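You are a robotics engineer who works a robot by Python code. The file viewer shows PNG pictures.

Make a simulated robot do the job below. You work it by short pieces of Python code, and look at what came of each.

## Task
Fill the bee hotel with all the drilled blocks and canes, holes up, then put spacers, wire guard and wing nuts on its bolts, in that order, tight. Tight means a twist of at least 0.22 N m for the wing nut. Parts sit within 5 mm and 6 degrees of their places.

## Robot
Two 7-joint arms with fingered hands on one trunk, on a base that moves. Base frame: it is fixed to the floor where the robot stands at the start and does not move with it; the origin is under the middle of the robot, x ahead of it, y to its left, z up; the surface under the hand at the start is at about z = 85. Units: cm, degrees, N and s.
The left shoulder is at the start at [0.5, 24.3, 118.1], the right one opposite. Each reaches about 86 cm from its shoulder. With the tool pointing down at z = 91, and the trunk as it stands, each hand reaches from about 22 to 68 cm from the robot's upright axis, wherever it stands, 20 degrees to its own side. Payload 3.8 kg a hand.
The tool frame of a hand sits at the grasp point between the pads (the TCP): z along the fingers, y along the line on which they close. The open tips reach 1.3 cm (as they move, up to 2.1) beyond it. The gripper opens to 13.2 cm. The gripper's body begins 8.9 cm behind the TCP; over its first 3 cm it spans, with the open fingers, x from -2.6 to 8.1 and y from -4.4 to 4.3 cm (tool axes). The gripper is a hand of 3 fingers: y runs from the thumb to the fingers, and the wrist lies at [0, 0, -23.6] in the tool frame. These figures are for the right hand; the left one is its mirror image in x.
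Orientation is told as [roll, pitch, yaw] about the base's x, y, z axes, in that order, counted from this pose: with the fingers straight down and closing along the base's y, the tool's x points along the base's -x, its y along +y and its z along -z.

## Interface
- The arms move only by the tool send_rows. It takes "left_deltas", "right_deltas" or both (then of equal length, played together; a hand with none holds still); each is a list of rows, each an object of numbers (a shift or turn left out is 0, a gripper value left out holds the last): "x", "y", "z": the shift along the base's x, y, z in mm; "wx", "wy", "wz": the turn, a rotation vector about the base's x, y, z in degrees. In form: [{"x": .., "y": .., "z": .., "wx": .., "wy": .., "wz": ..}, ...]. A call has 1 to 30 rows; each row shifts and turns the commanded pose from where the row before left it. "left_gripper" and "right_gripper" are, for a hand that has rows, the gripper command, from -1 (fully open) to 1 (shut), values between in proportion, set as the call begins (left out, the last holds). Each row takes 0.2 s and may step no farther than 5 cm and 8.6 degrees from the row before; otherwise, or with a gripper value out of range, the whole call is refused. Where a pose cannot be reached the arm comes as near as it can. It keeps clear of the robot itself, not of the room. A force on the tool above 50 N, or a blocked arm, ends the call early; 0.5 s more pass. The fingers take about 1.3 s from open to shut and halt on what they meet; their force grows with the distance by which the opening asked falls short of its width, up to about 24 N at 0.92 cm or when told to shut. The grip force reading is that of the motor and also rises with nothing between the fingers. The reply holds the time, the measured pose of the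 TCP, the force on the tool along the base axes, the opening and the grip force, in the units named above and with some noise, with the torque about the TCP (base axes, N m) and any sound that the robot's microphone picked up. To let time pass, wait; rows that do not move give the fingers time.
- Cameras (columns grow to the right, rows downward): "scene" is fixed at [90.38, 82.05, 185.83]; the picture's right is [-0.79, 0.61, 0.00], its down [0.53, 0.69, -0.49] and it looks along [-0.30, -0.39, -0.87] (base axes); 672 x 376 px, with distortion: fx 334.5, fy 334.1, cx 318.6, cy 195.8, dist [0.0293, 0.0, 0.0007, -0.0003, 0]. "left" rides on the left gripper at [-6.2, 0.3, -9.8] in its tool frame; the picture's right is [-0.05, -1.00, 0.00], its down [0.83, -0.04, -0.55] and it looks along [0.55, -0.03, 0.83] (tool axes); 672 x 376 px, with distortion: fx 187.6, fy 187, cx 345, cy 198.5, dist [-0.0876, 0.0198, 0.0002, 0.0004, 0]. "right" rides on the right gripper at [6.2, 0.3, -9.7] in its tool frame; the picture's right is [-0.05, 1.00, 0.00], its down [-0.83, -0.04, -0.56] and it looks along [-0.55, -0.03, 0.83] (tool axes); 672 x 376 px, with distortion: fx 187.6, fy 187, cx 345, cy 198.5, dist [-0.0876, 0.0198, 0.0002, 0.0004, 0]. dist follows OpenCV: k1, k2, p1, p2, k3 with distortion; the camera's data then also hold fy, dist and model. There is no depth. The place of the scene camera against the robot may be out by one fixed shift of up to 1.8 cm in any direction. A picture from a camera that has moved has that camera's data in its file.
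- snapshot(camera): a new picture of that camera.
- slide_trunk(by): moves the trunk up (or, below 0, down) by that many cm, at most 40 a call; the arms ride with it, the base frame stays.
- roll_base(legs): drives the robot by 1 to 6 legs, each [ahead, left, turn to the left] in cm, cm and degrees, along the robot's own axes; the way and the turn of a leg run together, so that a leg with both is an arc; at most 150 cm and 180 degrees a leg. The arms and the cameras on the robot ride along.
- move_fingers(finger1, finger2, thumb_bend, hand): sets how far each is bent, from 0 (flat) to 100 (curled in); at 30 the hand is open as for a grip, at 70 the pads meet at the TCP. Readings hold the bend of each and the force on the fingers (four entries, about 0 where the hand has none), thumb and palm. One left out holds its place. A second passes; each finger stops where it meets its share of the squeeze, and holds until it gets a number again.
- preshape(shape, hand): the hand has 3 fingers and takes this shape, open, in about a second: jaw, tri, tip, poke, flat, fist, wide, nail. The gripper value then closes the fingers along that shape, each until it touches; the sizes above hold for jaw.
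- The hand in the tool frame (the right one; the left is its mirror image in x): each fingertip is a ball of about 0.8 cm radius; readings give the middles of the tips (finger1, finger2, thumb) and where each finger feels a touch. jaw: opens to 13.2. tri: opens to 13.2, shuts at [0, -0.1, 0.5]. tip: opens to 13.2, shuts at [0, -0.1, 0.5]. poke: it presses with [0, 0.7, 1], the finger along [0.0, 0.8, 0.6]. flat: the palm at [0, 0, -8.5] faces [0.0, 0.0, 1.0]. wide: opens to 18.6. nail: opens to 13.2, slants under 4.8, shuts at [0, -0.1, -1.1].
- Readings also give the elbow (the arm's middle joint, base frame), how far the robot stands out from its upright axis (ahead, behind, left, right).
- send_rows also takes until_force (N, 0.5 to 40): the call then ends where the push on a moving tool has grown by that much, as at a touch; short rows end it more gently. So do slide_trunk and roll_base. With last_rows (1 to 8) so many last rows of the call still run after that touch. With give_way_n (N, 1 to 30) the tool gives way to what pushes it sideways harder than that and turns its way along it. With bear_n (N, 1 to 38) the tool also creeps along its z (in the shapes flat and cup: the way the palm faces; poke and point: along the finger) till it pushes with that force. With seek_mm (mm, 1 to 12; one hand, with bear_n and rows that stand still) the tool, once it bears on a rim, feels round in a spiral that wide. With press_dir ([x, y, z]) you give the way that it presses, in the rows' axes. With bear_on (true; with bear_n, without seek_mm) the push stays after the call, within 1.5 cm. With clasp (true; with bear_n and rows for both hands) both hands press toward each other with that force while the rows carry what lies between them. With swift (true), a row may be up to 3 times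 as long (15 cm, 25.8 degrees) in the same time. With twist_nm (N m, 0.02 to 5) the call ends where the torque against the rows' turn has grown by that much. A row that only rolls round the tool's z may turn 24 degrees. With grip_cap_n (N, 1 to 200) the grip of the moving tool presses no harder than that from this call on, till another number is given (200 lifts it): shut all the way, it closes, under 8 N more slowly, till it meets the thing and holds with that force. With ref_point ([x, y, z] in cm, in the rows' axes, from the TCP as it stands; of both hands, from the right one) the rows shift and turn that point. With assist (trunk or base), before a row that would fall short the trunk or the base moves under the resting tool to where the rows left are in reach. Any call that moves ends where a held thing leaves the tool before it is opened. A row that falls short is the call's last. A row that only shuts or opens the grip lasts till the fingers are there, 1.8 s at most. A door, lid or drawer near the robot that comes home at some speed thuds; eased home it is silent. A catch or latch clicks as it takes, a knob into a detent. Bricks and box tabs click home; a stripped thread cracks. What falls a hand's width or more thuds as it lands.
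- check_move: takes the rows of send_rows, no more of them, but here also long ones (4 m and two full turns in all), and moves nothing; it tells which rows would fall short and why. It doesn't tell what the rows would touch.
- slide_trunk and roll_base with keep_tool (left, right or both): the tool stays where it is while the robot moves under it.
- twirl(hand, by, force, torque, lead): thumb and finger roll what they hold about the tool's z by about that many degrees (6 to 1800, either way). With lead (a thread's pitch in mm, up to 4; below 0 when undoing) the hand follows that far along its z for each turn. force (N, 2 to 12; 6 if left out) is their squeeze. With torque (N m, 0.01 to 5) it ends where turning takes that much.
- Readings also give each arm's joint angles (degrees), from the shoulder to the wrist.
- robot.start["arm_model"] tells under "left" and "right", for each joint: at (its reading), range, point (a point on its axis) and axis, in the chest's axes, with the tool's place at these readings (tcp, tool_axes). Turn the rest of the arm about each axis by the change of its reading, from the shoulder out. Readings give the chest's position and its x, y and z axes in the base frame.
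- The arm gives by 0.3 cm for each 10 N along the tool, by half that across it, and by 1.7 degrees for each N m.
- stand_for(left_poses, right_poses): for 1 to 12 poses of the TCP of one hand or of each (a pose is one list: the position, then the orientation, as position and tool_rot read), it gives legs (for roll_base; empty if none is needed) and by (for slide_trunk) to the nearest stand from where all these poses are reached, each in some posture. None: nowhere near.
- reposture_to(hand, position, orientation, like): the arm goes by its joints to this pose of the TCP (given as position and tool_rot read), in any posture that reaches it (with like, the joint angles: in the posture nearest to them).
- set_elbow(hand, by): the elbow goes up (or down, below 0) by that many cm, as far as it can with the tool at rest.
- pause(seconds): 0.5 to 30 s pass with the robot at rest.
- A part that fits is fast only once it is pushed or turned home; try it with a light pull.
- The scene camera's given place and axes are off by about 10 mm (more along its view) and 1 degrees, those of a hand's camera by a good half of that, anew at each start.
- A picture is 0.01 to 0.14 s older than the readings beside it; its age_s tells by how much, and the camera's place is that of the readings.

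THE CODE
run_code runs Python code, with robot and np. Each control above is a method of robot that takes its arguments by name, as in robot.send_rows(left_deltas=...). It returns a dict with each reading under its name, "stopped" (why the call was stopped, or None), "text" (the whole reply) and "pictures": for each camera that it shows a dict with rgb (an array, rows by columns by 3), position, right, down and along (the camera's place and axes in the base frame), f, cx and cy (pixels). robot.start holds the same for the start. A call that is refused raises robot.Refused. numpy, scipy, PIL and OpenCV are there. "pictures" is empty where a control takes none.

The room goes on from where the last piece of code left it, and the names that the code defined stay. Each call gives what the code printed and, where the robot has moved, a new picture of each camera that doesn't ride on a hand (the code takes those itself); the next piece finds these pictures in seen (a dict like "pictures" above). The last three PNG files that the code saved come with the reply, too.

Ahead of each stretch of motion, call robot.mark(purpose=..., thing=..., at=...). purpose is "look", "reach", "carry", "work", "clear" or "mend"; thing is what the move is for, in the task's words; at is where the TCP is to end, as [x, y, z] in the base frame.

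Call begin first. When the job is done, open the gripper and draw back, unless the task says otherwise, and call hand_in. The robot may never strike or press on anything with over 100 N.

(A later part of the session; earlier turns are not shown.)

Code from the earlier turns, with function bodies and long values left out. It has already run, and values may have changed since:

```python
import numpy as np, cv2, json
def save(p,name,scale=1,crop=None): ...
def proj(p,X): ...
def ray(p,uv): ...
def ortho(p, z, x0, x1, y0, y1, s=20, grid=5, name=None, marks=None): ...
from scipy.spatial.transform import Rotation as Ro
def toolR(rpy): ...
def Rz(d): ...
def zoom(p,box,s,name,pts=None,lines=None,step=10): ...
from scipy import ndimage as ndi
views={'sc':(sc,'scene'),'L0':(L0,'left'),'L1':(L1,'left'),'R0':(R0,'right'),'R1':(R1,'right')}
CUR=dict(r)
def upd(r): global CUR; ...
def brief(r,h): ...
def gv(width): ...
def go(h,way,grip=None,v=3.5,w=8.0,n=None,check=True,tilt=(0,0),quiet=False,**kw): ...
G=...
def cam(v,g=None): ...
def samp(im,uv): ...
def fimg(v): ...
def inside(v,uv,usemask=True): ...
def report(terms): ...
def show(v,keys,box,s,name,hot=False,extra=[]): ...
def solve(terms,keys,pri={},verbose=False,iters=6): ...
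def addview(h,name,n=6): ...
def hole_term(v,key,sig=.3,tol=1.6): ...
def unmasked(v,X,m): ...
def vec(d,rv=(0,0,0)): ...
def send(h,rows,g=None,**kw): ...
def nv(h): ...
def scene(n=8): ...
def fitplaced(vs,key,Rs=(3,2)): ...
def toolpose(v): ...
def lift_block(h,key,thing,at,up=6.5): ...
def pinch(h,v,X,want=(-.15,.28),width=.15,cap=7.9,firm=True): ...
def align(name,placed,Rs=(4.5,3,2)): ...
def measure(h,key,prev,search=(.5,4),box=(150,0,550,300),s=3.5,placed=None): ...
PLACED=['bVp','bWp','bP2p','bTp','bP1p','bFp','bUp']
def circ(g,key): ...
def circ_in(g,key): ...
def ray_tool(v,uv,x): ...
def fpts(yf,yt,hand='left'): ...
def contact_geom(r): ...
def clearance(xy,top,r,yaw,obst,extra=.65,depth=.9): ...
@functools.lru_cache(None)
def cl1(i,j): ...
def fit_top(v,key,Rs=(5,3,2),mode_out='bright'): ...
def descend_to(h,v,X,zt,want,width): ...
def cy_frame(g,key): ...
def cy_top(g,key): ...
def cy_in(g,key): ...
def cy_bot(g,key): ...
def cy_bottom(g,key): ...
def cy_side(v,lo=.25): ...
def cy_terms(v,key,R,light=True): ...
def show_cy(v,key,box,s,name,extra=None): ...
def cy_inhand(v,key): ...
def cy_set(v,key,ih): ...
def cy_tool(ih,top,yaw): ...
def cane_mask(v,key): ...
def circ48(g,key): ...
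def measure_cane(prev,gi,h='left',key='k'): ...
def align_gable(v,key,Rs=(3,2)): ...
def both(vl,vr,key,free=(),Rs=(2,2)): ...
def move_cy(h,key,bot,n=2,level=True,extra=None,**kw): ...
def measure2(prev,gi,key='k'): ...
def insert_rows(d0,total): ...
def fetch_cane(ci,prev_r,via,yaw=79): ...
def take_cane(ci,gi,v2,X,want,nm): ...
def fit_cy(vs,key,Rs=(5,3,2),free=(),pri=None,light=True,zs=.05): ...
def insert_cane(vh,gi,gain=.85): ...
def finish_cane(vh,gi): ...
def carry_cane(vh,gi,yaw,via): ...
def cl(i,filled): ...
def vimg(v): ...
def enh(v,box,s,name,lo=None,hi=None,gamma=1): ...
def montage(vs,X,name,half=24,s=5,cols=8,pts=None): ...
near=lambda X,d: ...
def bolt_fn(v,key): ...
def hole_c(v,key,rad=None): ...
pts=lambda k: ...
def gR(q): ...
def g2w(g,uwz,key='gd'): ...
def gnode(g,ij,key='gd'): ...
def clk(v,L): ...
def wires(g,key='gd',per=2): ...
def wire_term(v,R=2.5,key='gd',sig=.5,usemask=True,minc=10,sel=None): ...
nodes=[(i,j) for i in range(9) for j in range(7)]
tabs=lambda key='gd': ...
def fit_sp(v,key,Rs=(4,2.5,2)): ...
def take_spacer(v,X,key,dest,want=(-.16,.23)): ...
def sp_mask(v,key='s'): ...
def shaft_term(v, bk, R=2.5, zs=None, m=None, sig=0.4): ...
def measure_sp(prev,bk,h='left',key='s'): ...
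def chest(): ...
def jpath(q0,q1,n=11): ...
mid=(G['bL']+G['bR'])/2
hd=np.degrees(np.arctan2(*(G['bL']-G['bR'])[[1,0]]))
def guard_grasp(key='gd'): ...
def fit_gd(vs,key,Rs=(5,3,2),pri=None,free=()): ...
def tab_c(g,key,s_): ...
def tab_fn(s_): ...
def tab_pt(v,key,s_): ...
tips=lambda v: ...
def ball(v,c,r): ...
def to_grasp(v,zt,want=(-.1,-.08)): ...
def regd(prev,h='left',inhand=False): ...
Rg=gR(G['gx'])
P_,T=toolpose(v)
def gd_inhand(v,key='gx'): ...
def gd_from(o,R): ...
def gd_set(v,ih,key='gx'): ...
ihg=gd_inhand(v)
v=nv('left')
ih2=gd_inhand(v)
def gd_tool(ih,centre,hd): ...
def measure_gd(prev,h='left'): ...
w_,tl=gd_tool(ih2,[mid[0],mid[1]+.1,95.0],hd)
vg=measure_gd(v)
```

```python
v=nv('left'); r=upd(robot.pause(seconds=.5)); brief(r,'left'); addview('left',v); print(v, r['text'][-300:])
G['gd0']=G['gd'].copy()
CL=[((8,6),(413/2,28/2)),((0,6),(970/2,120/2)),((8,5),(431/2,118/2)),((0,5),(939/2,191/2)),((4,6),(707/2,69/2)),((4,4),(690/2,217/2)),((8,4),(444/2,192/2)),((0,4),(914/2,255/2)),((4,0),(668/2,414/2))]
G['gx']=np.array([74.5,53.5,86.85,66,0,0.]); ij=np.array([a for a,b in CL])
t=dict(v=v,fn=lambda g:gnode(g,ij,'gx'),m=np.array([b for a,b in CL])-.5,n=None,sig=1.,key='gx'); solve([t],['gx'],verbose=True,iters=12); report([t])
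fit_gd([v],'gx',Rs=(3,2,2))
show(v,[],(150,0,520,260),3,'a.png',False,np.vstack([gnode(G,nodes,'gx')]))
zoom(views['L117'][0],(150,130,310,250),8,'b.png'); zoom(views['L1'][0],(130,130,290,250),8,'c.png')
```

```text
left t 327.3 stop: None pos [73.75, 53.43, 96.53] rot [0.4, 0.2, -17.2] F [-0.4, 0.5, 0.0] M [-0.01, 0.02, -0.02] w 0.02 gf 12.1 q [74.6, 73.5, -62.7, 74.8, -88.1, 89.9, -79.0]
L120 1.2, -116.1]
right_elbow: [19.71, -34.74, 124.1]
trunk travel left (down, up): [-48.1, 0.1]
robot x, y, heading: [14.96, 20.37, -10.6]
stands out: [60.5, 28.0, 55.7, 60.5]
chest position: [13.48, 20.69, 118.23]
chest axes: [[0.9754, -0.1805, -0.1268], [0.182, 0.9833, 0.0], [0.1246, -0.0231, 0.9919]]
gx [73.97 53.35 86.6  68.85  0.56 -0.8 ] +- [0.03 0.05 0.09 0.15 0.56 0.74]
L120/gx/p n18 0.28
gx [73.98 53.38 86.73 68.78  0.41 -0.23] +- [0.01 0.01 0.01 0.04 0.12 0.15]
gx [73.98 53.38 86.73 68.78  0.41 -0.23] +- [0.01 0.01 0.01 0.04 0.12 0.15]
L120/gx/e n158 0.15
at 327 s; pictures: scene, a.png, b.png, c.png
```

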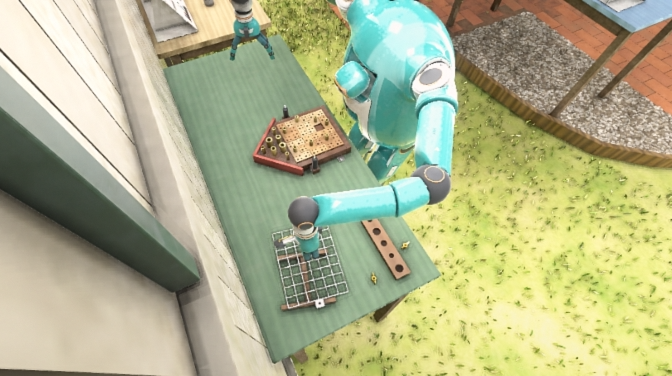

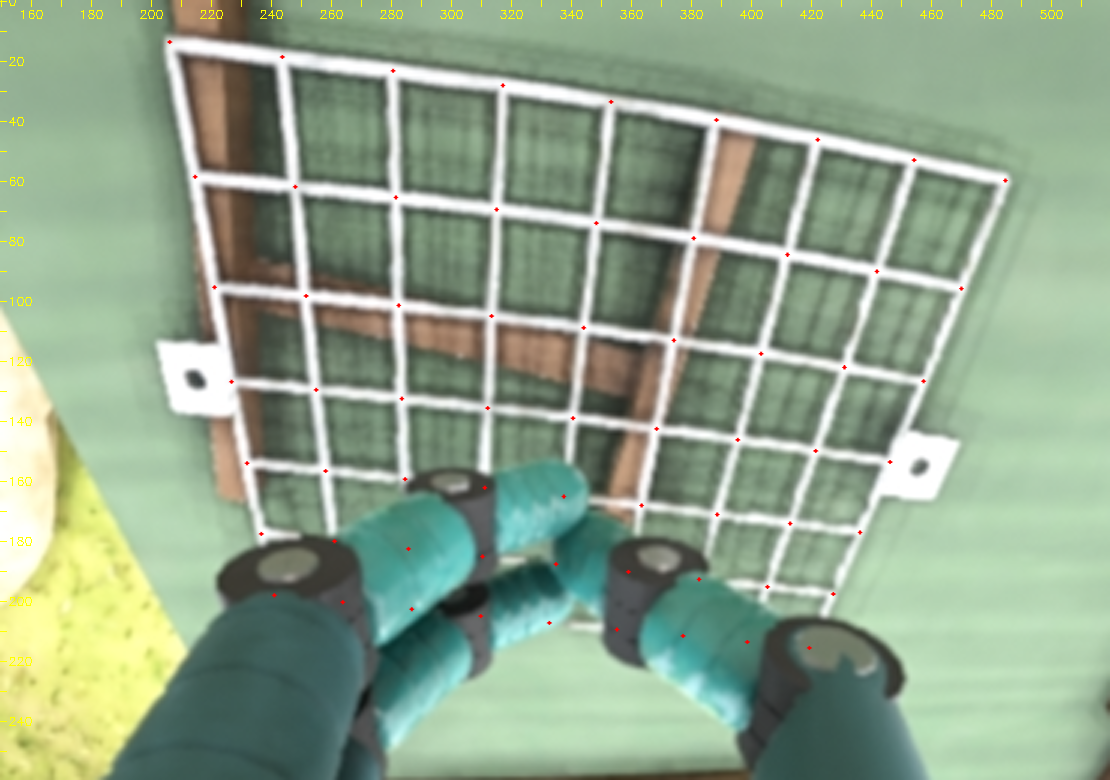

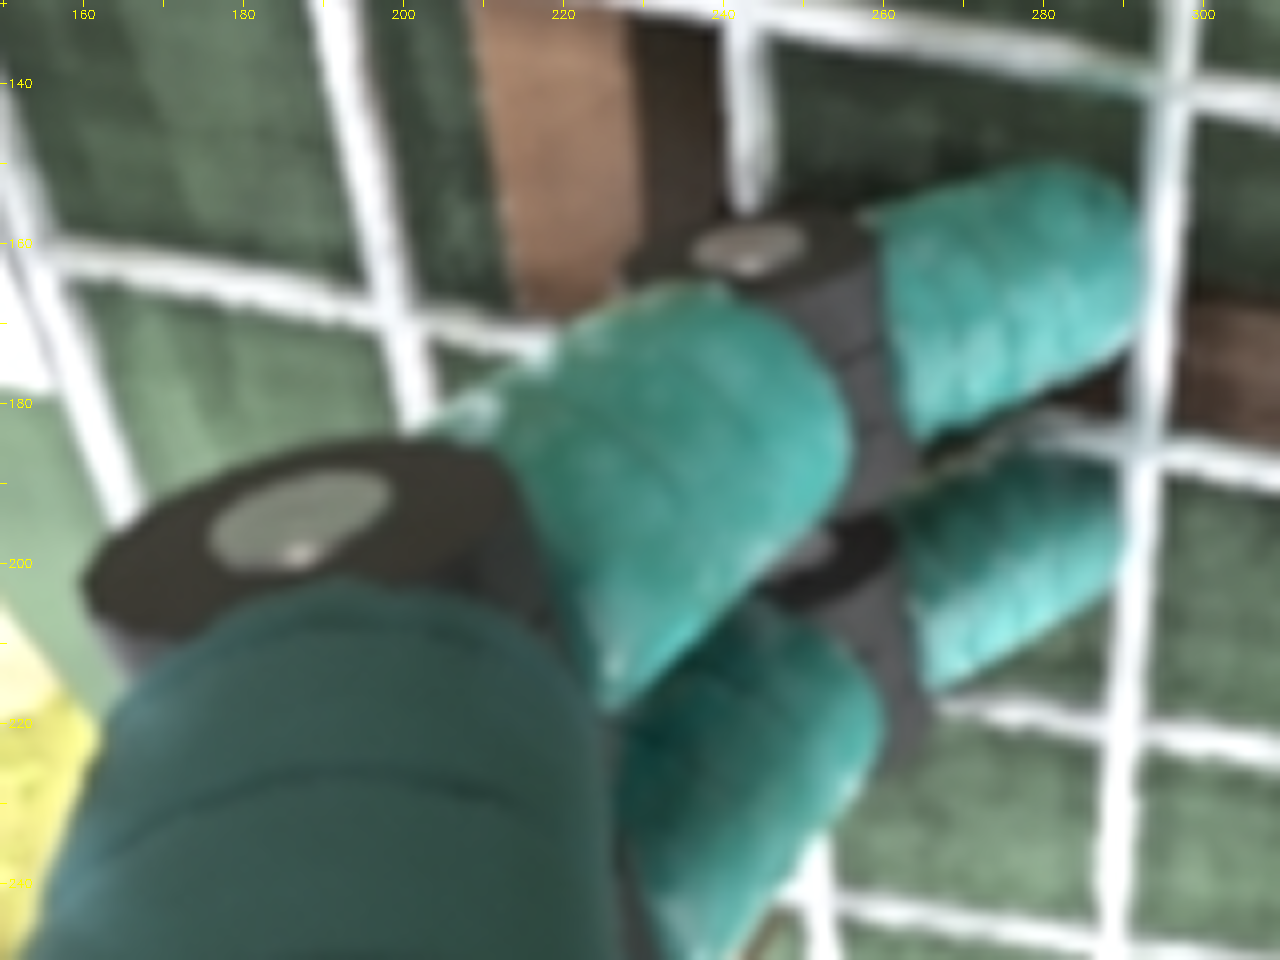

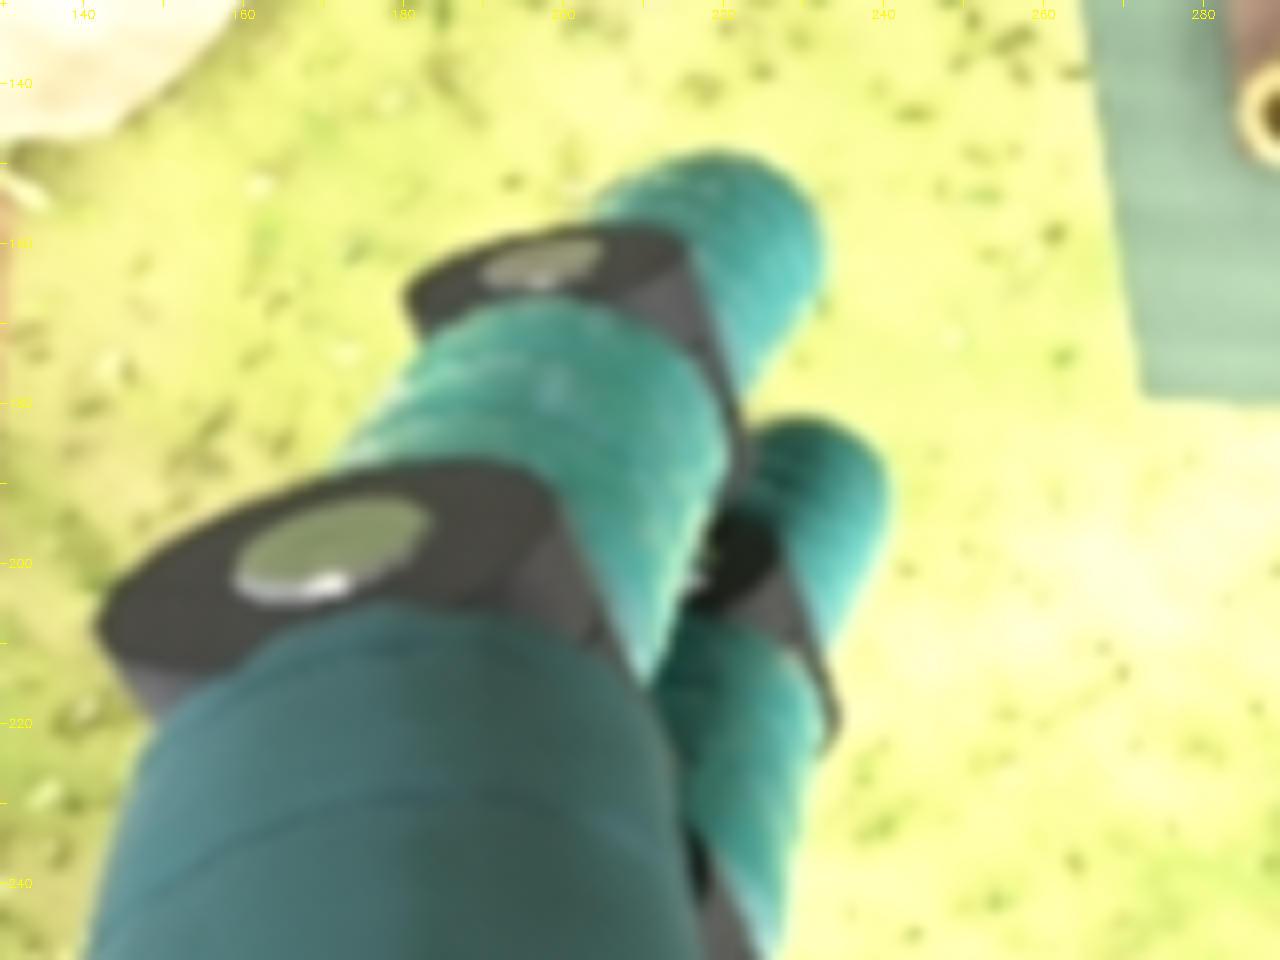

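```python
def tool_hit(v,uv,x):
    P_,T=toolpose(v); p=cam(v); d=ray(p,np.array(uv,float)); d=np.ravel(d[1] if isinstance(d,tuple) else d); o=T.T@(p['position']-P_); d=T.T@d
    return o+d*(x-o[0])/d[0]
caps={'L1':((196.7,162.3),(170.5,198),None),'L117':((242.8,160),(186.7,194.3),(422.5,190)),'L114':((228.3,160.5),(174.3,197.5),(429.5,191)),'L120':((299.5,160.3),(245.5,187.5),(368.5,185.3)),'L100':((252,160),(195.5,191.5),(411,189))}
for x1 in (-2.15,-2.3):
  for k,(a,b,c) in caps.items():
    tp=views[k][0]['tips']+[-.1,-.08,0]; A=tool_hit(k,a,x1); B=tool_hit(k,b,x1-.1); d=A-tp[0]
    s='%s tip %s knuckle %s len %.2f slant %.0f | mid %s'%(k,tp[0].round(2),A.round(2),np.hypot(d[1],d[2]),np.degrees(np.arctan2(d[1],-d[2])),B.round(2))
    if c: C=tool_hit(k,c,x1+1.1); d=C-tp[2]; s+=' | thumb %s len %.2f slant %.0f'%(C.round(2),np.hypot(d[1],d[2]),np.degrees(np.arctan2(-d[1],-d[2])))
    print(s)
# the rest, from the picture with the guard lifted
ortho(cam('L118'),86.7,66,90,44,70,36,name='a.png'); ortho(cam('L118'),85.6,66,90,44,70,36,name='b.png')
```

```text
L1 tip [-1.28  7.32  0.51] knuckle [-2.15  7.04 -1.77] len 2.30 slant -7 | mid [-2.25  5.75 -5.07]
L117 tip [-1.23  3.4   0.55] knuckle [-2.15  4.86 -1.31] len 2.36 slant 38 | mid [-2.25  5.34 -4.8 ] | thumb [-1.05 -4.63 -1.67] len 2.10 slant 17
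L114 tip [-1.25  4.32  0.44] knuckle [-2.15  5.57 -1.43] len 2.25 slant 34 | mid [-2.25  5.64 -5.03] | thumb [-1.05 -5.   -1.74] len 2.21 slant 13
L120 tip [-1.25  0.35  0.6 ] knuckle [-2.15  1.97 -1.08] len 2.33 slant 44 | mid [-2.25  3.42 -4.17] | thumb [-1.05 -1.71 -1.44] len 2.11 slant 30
L100 tip [-1.3   2.94  0.49] knuckle [-2.15  4.39 -1.27] len 2.28 slant 40 | mid [-2.25  5.14 -4.59] | thumb [-1.05 -4.   -1.62] len 2.21 slant 22
L1 tip [-1.28  7.32  0.51] knuckle [-2.3   6.76 -2.1 ] len 2.67 slant -12 | mid [-2.4   5.51 -5.28]
L117 tip [-1.23  3.4   0.55] knuckle [-2.3   4.66 -1.66] len 2.54 slant 30 | mid [-2.4   5.12 -5.02] | thumb [-1.2  -4.49 -1.93] len 2.32 slant 12
L114 tip [-1.25  4.32  0.44] knuckle [-2.3   5.34 -1.78] len 2.44 slant 25 | mid [-2.4   5.41 -5.24] | thumb [-1.2  -4.85 -2.  ] len 2.43 slant 8
L120 tip [-1.25  0.35  0.6 ] knuckle [-2.3   1.89 -1.44] len 2.55 slant 37 | mid [-2.4   3.28 -4.41] | thumb [-1.2  -1.66 -1.71] len 2.32 slant 26
L100 tip [-1.3   2.94  0.49] knuckle [-2.3   4.21 -1.62] len 2.47 slant 31 | mid [-2.4   4.93 -4.82] | thumb [-1.2  -3.88 -1.88] len 2.42 slant 17
at 327 s; pictures: a.png, b.png
```

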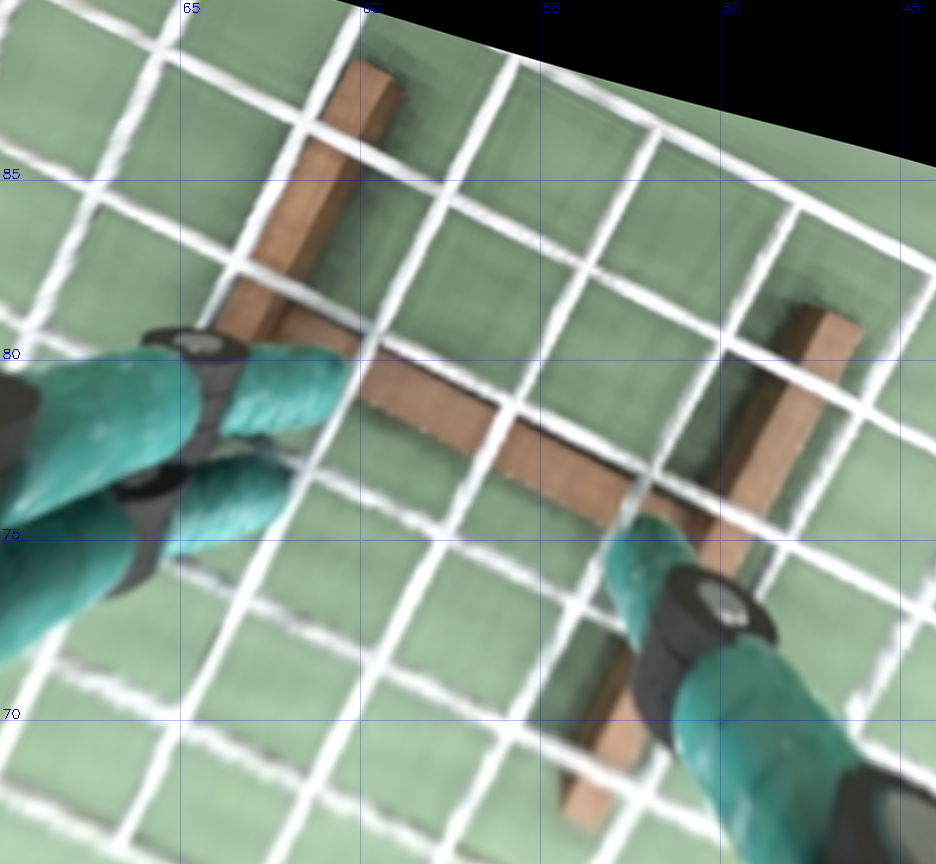

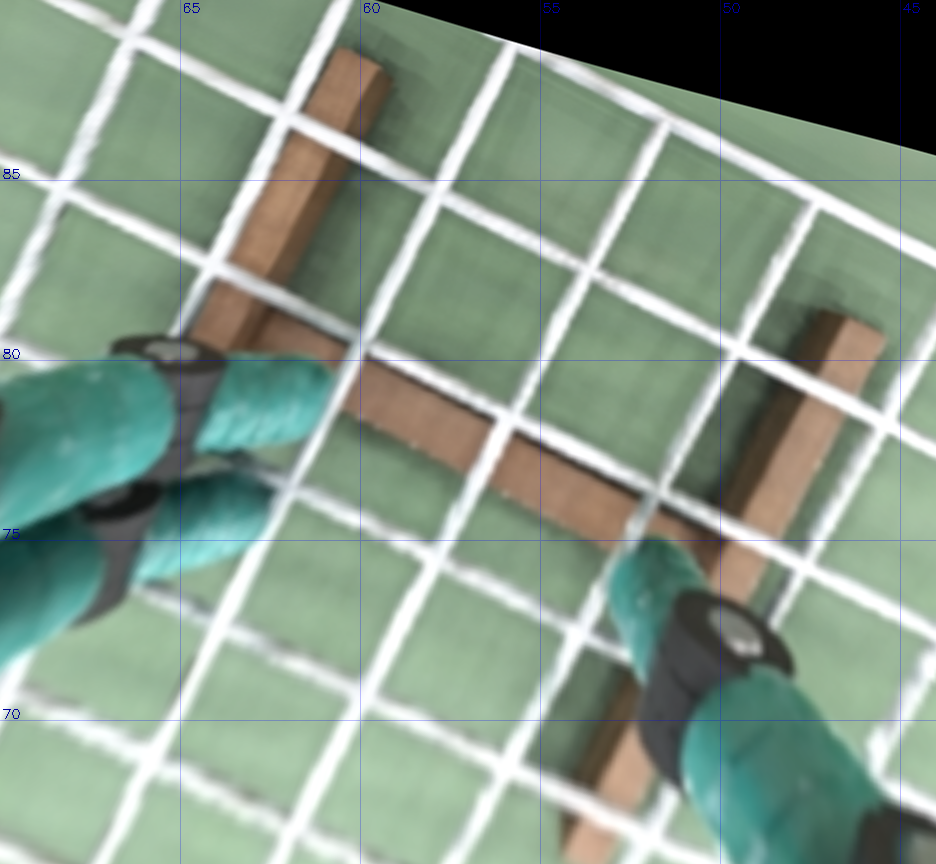

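```python
G['rest']=np.array([77.61,56.86,61.94,7.4,.6,86.7,.6,85.55])  # x,y,hd,batten u,batten half width,batten top,bar half width,bar top
def rest_fn(parts):
    def fn(g,key):
        q=g['rest']; R=Rz(q[2]); X=[];T=[];N=[]
        for (kind,a,s_) in parts:
            if kind=='bar':
                for u in np.linspace(-6,6,25): X.append([u,s_*q[6],q[7]]); T.append([1,0,0]); N.append([0,s_,0])
            else:
                for w in np.linspace(-7.5,7.5,31): X.append([a*q[3]+s_*q[4],w,q[5]]); T.append([0,1,0]); N.append([s_,0,0])
        return np.array(X)@R.T+[q[0],q[1],0],np.array(T,float)@R.T,np.array(N,float)@R.T
    return fn
allp=[('bar',0,1),('bar',0,-1)]+[('bat',a,s_) for a in (1,-1) for s_ in (1,-1)]
def wmask(v,key):
    m=np.zeros((376,672),np.uint8); p=cam(v)
    for L in [[(i,j) for j in np.linspace(0,6,13)] for i in range(9)]+[[(i,j) for i in np.linspace(0,8,17)] for j in range(7)]:
        uv=proj(p,gnode(G,L,key)); uv=uv[np.isfinite(uv).all(1)&(abs(uv)<1500).all(1)]
        if len(uv)>1: cv2.polylines(m,[np.round(uv).astype(np.int32)],False,1,7)
    return m>0
G['g114']=np.array([77.59,57.,86.93,61.94,-.02,-.12]); G['g118']=np.array([77.64,56.75,91.03,62.66,-.62,-3.2]); G['g120']=G['gx'].copy()
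VRs=[('L118','g118'),('L120','g120'),('L114','g114'),('L47','gd0'),('L84','gd0'),('L70','gd0'),('L83','gd0')]
def red_term(v,key,R):
    fn=rest_fn(allp); X,Tg,N=fn(G,'rest'); p=cam(v); uv=proj(p,X); t=proj(p,X+.05*Tg)-uv; t/=np.linalg.norm(t,axis=1,keepdims=True)
    n=np.stack([-t[:,1],t[:,0]],1); n*=np.sign(((proj(p,X+.05*N)-uv)*n).sum(1))[:,None]; uv=np.nan_to_num(uv); n=np.nan_to_num(n)
    d=np.arange(-R,R+.01,.25); c=samp(fimg(v),uv[:,None]+n[:,None]*d[None,:,None]); s=-ndi.gaussian_filter1d(2*c[...,0]-1.5*c[...,1],2,axis=1,order=1)*4
    i=s.argmax(1); ok=(s.max(1)>5)&(i>0)&(i<len(d)-1)&inside(v,uv,False)&unmasked(v,X,wmask(v,key)); m=uv+n*d[i][:,None]
    return dict(v=v,fn=lambda g:fn(g,'rest')[0][ok],m=m[ok],n=n[ok],sig=.8,key='rest')
for R in (4,3,2):
    tt=[red_term(v,k,R) for v,k in VRs]; solve(tt,['rest'],verbose=(R==2))
report(tt)
X=rest_fn(allp)(G,'rest')[0]
show('L120',[],(180,0,480,200),4,'a.png',False,X[::2]); show('L47',[],(440,0,672,240),4,'b.png',False,X[::2])
Xg=(X-G['gx'][:3])@Rz(G['gx'][3])
print('bar near edge',Xg[:25][::4].round(2).tolist()); print('batten outer edge',Xg[50+93:][10:22:2].round(2).tolist())
```

```text
rest [77.62 56.89 62.17  7.48  0.61 86.64  0.74 85.61] +- [0.01 0.01 0.05 0.01 0.   0.02 0.01 0.01]
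L118/rest/e n90 0.73; L120/rest/e n76 0.50; L114/rest/e n96 0.78; L47/rest/e n52 0.26; L84/rest/e n58 0.24; L70/rest/e n49 0.23; L83/rest/e n49 0.24
bar near edge [[-1.28, -0.7, -1.12], [0.71, -0.93, -1.12], [2.69, -1.16, -1.12], [4.68, -1.39, -1.12], [6.67, -1.62, -1.12], [8.65, -1.85, -1.12], [10.64, -2.08, -1.12]]
batten outer edge [[-3.72, -3.68, -0.09], [-3.61, -2.69, -0.09], [-3.49, -1.69, -0.09], [-3.38, -0.7, -0.09], [-3.26, 0.29, -0.09], [-3.15, 1.29, -0.09]]
at 327 s; pictures: a.png, b.png
```

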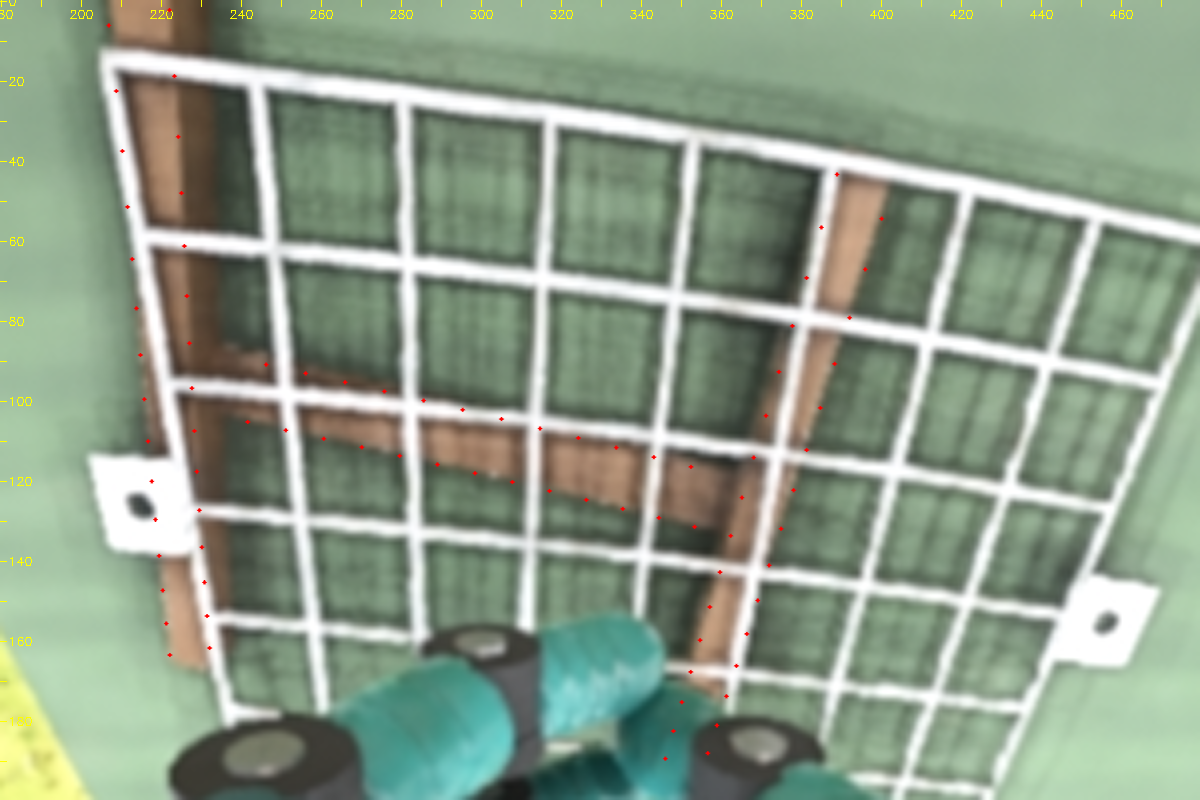

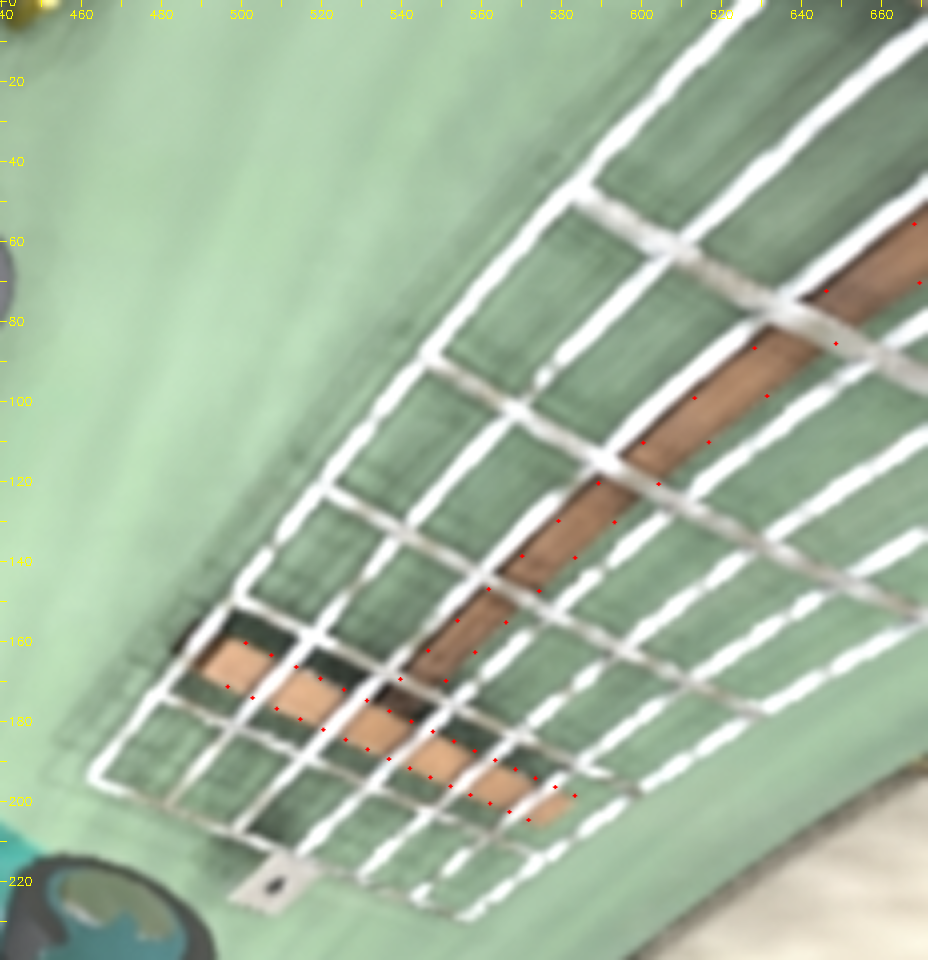

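```python
TH=7.0
def guard_grasp(key='gd'):
    X=g2w(G,[-1.54,-.66,0],key)[0]; return X,G[key][3]+TH-90
def tips_g(v):
    P_,T=toolpose(v); return ((P_+(views[v][0]['tips']+[-.1,-.08,0])@T.T-G['gx'][:3])@gR(G['gx'])).round(2).tolist()
X,yw=guard_grasp('gx'); t=X-toolR([0,0,yw])@[-.1,-.08,0]; print(t,yw)
robot.mark(purpose='mend',thing='wire guard',at=[t[0],t[1],86.5])
go('left',[[t[0],t[1],88.65,yw]],grip=gv(10.2),n=7,v=2)
G['gx'][2]=86.8; v=regd(v); print(tips_g(v),CUR['left_width'])
zoom(views[v][0],(100,60,560,280),3,'a.png')
```

```text
[73.95764818 51.80304605 86.71606178] -14.217256682680997
left t 329.2 stop: None pos [73.96, 51.87, 88.71] rot [0.1, -0.2, -13.9] F [0.1, 0.3, -0.8] M [-0.01, 0.01, -0.02] w 10.17 gf 0.0 q [68.5, 68.7, -64.4, 73.7, -91.3, 81.6, -74.1]
   >> left joints allow a turn about the tool's z of: [90.0, -240.0]
gx [73.87 53.45 86.94 68.65  0.36 -0.15] +- [0.   0.01 0.01 0.03 0.05 0.06]
L121/gx/e n170 0.16
L121 grasp point in tool [-0.14 -0.08  1.69] yaw -14.3
[[4.49, -1.08, 1.14], [4.16, 1.34, 1.06], [-7.52, -1.37, 1.36]] 10.17
at 329 s; pictures: scene, a.png
```

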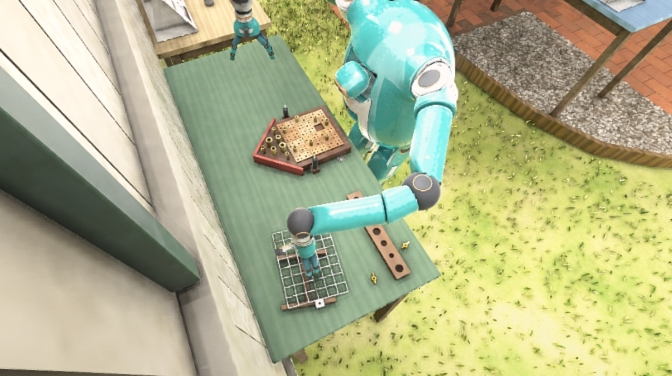

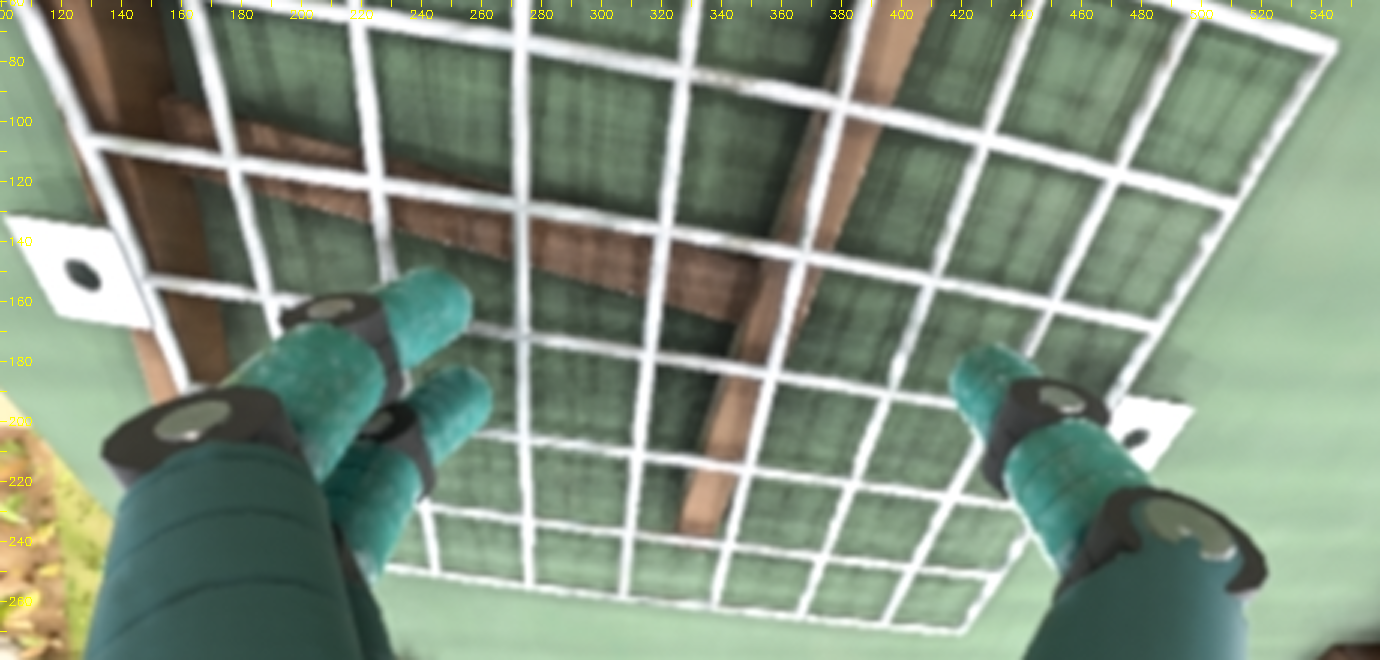

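```python
Rg=gR(G['gx']); wv=Rg[:,1]; ax_=np.cross(Rg[:,0],[0,0,1])
rows=[vec([0,0,-.35]-wv*.08,ax_*.7),vec([0,0,-.45],ax_*.7),vec([0,0,-.4]),vec([0,0,-.2]+wv*.15),vec(wv*.35),vec([0,0,-.1]+wv*.35),vec([0,0,-.25]+wv*.15),vec([0,0,-.2]),vec([0,0,-.12])]
r=send('left',rows,until_force=3)
G['gx'][:2]+=wv[:2]*.7; v=nv('left'); addview('left',v); fit_gd([v],'gx',Rs=(8,5,3,2)); print(v,tips_g(v),CUR['left_finger forces'])
show(v,[],(60,60,560,280),3,'a.png',False,gnode(G,nodes,'gx'))
```

```text
left t 331.3 stop: None pos [73.0, 52.12, 86.53] rot [1.6, -0.3, -14.0] F [0.4, -0.4, 0.0] M [0.01, -0.04, -0.06] w 10.17 gf 0.1 q [66.4, 69.2, -65.4, 76.5, -93.5, 79.2, -72.0]
   >> left joints allow a turn about the tool's z of: [100.0, -240.0]
gx [73.26 53.57 86.86 69.88  0.45 -0.39] +- [0.   0.   0.   0.02 0.04 0.05]
L122/gx/e n162 0.19
L122 [[4.49, -0.95, -0.79], [4.2, 1.48, -0.87], [-7.53, -1.0, -0.87]] [0.7, 0.0, 0.0, 0.0, 0.3, 0.1]
at 331 s; pictures: scene, a.png
```

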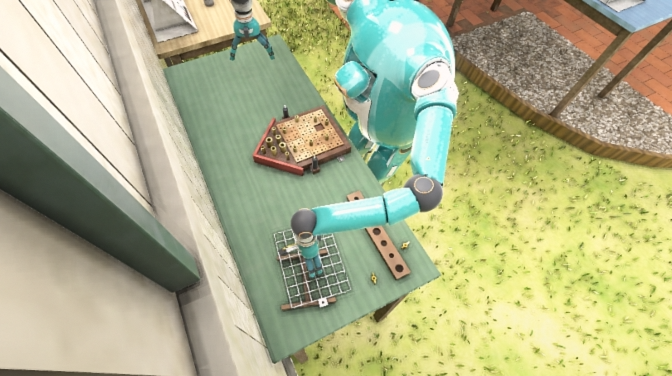

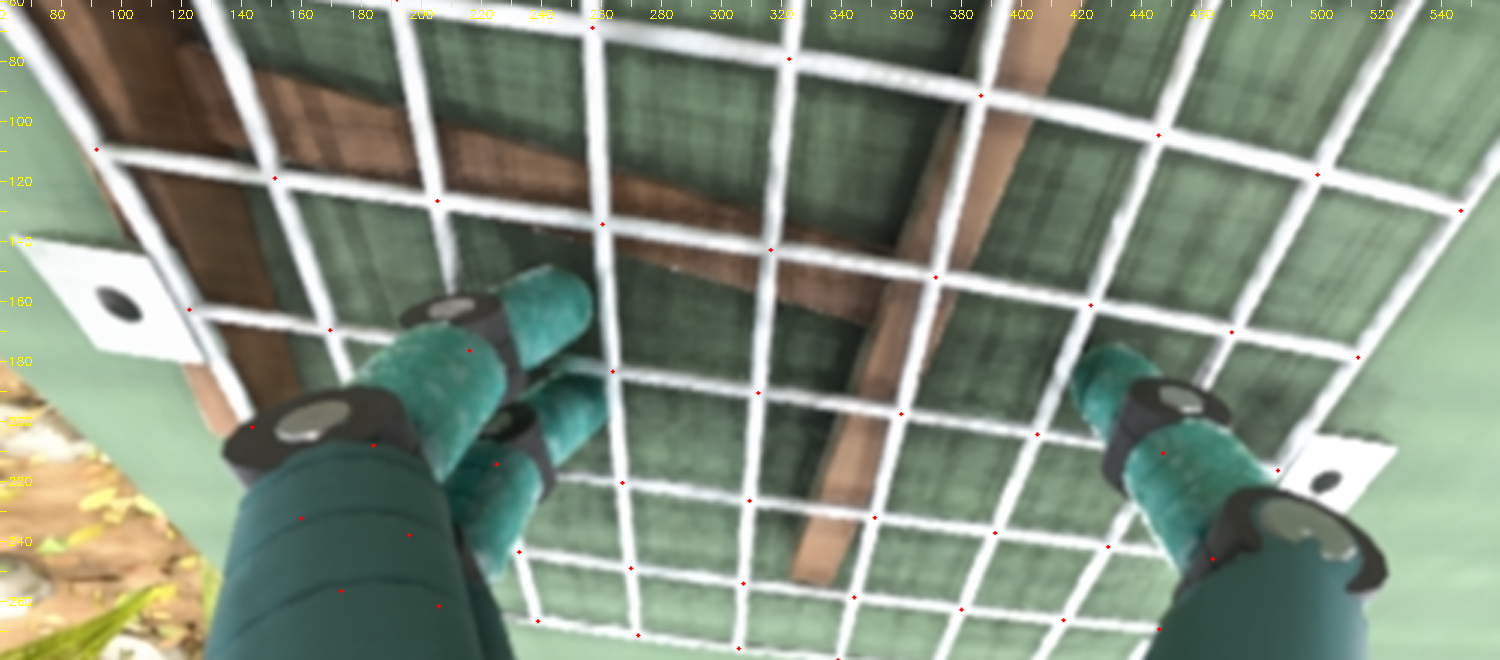

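```python
send('left',[vec(-wv*.15)]+[{}]*4,1,grip_cap_n=7.9); print(CUR['left_fingertips'],CUR['left_finger forces'],CUR.get('left_touch'))
v=nv('left'); addview('left',v); fit_gd([v],'gx',Rs=(6,4,2)); print(v,tips_g(v)); ih0=gd_inhand(v)
def chk_in(ih):
    v=nv('left'); addview('left',v); gd_set(v,ih); fit_gd([v],'gx',Rs=(6,4,2)); ih2=gd_inhand(v)
    print(v,'in hand',ih2[0].round(2),'turn',np.degrees(Ro.from_matrix(ih2[1]@ih[1].T).as_rotvec()).round(1),tips_g(v)); print('  ',CUR['left_fingertips'],CUR['left_finger forces'],CUR.get('left_touch')); return v,ih2
robot.mark(purpose='carry',thing='wire guard',at=[49.5,11.8,91.9])
send('left',[vec([0,0,d]) for d in (.3,.5,.4)])
v,ih1=chk_in(ih0)
r=upd(robot.pause(seconds=2)); brief(r,'left')
v,ih2=chk_in(ih1)
show(v,[],(60,60,560,280),3,'a.png',False,gnode(G,nodes,'gx'))
```

```text
left t 332.7 stop: None pos [73.15, 52.09, 86.55] rot [1.5, -0.4, -13.9] F [-0.5, -0.5, 0.2] M [-0.07, 0.02, -0.03] w 8.68 gf 7.4 q [66.6, 68.8, -65.4, 75.7, -93.4, 79.3, -72.3]
   >> left joints allow a turn about the tool's z of: [100.0, -240.0]
[[-1.24, 5.04, 0.52], [1.24, 5.15, 0.45], [0.0, -5.24, 0.43]] [2.8, 3.3, 0.1, 0.0, 6.2, 0.0] [[-1.13, 4.58, -0.15], [1.19, 4.83, -0.14], [-0.13, -4.75, -0.35]]
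gx [73.18 53.56 86.87 70.14  0.49 -0.32] +- [0.   0.   0.   0.03 0.04 0.05]
L123/gx/e n157 0.17
L123 [[3.68, -1.28, -0.88], [3.53, 1.2, -0.8], [-6.67, -1.13, -0.98]]
left t 333.7 stop: None pos [73.38, 51.95, 87.86] rot [1.5, -0.4, -13.9] F [0.4, 0.4, -1.1] M [-0.02, 0.03, -0.02] w 8.46 gf 7.8 q [67.4, 69.5, -65.0, 76.6, -93.0, 80.5, -72.0]
   >> left joints allow a turn about the tool's z of: [100.0, -240.0]
gx [73.09 53.6  88.16 70.28  0.88 -1.96] +- [0.   0.   0.01 0.03 0.04 0.05]
L124/gx/e n154 0.22
L124 in hand [ 0.32  1.43 -0.42] turn [-0.9 -1.5 -0.2] [[3.52, -1.25, -0.93], [3.54, 1.2, -0.83], [-6.67, -1.08, -0.88]]
   [[-1.2, 4.88, 0.48], [1.24, 5.15, 0.45], [0.0, -5.24, 0.43]] [3.4, 4.4, 0.0, 0.0, 8.0, 0.1] [[-1.14, 4.6, -0.07], [1.23, 4.78, -0.07], [-0.17, -4.73, -0.2]]
left t 335.7 stop: None pos [73.4, 51.98, 87.86] rot [1.6, -0.3, -13.9] F [0.8, -0.8, -1.2] M [-0.04, 0.02, 0.02] w 8.46 gf 8.1 q [67.4, 69.5, -65.0, 76.5, -93.0, 80.5, -72.1]
gx [73.1  53.62 88.16 70.27  0.89 -1.95] +- [0.   0.   0.   0.03 0.04 0.05]
L125/gx/e n156 0.21
L125 in hand [ 0.32  1.43 -0.42] turn [0. 0. 0.] [[3.52, -1.25, -0.93], [3.54, 1.2, -0.83], [-6.67, -1.08, -0.88]]
   [[-1.2, 4.88, 0.48], [1.24, 5.15, 0.45], [0.0, -5.24, 0.43]] [3.4, 4.2, 0.0, 0.0, 7.9, 0.0] [[-1.13, 4.65, -0.07], [1.21, 4.75, -0.07], [-0.12, -4.72, -0.15]]
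at 336 s; pictures: scene, a.png
```

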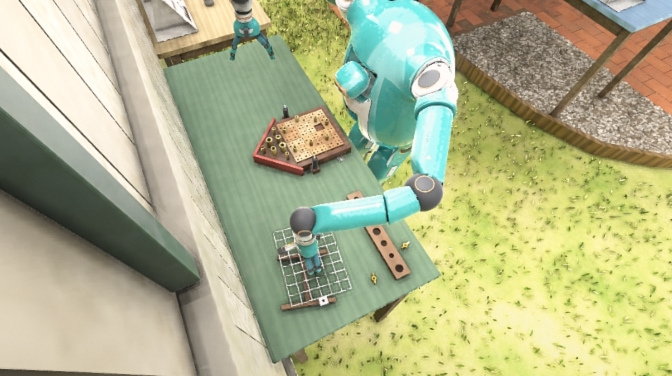

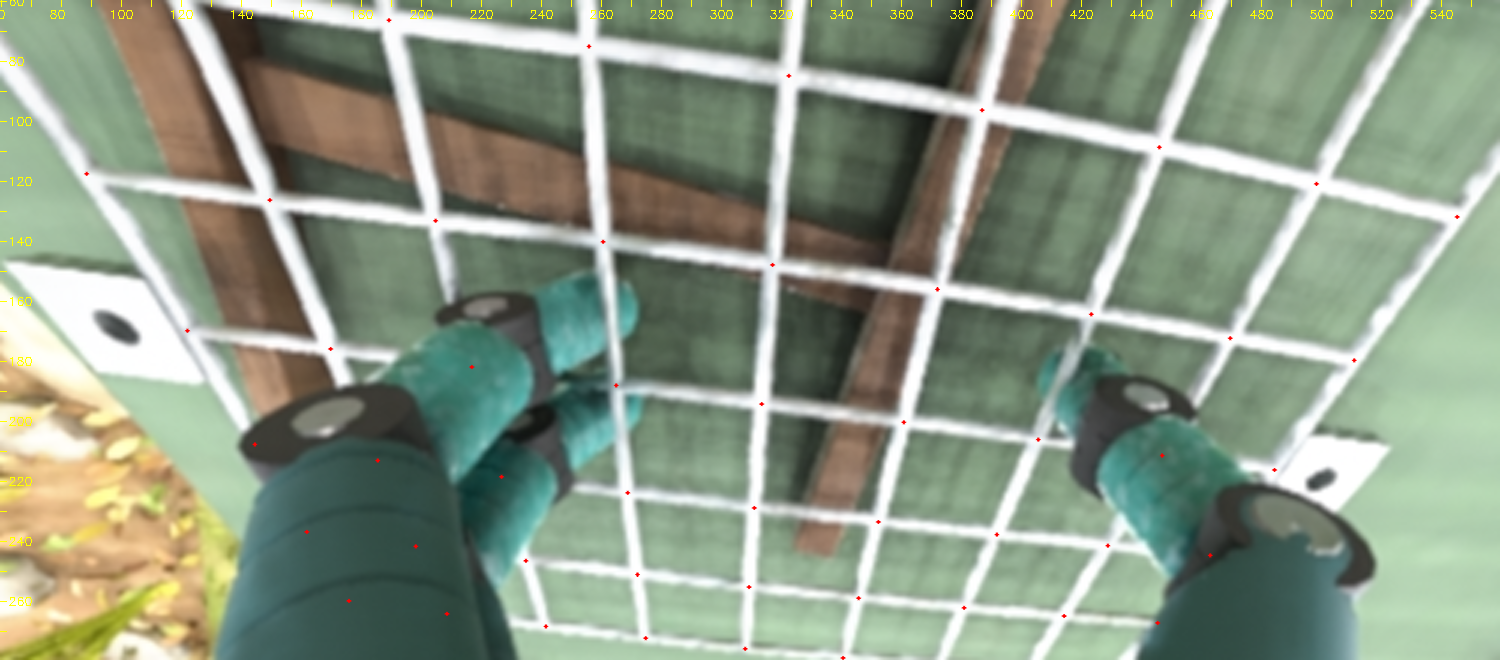

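```python
w_,tl=gd_tool(ih2,[mid[0],mid[1]+.1,95.0],hd); print(np.round(w_,2),np.round(tl,1))
r=go('left',[[72.3,51,93.5,-13.5],[67,44,97.3,-11],[58,29,98.3,-7],[w_[0]+.8,w_[1]+2.2,97.6,w_[3]],w_],tilt=tl,v=2.6)
assert not r['stopped']
vg=measure_gd(v); save(views[vg][0],'c.png',2)
```

```text
[49.31 12.06 94.57 -4.87] [0.3 1.5]
left t 340.3 stop: None pos [49.14, 12.19, 94.53] rot [0.0, 1.6, -4.9] F [0.5, 0.3, -1.3] M [-0.08, 0.0, -0.02] w 8.41 gf 8.0 q [88.6, 30.3, -70.2, 106.8, -92.5, 92.1, 9.4]
   >> left joints allow a turn about the tool's z of: [180.0, -160.0]
gx [48.81 13.64 94.93 80.17  0.59 -4.88] +- [0.   0.01 0.01 0.03 0.04 0.05]
L126/gx/e n143 0.29
in hand [ 0.36  1.43 -0.46] turn [-1.1 -4.9 -0.7]
vL126 [ 0.03 -0.02 -0.04  0.02  0.09  0.1 ] +- [0.08 0.08 0.07 0.03 0.03 0.02]
L126/bVp/p n8 0.18; L126/bWp/p n10 0.32; L126/bP2p/p n8 0.17; L126/bTp/p n16 0.20; L126/bP1p/p n18 0.21; L126/bFp/p n6 0.05; L126/bUp/p n12 0.12
bL tab hole - tip [-0.64  0.22  1.64]
bR tab hole - tip [-0.26  0.13  1.05]
L126 guard [48.68 13.62 94.9  80.15  0.55 -4.84]
at 340 s; pictures: scene, a.png, b.png, c.png
```

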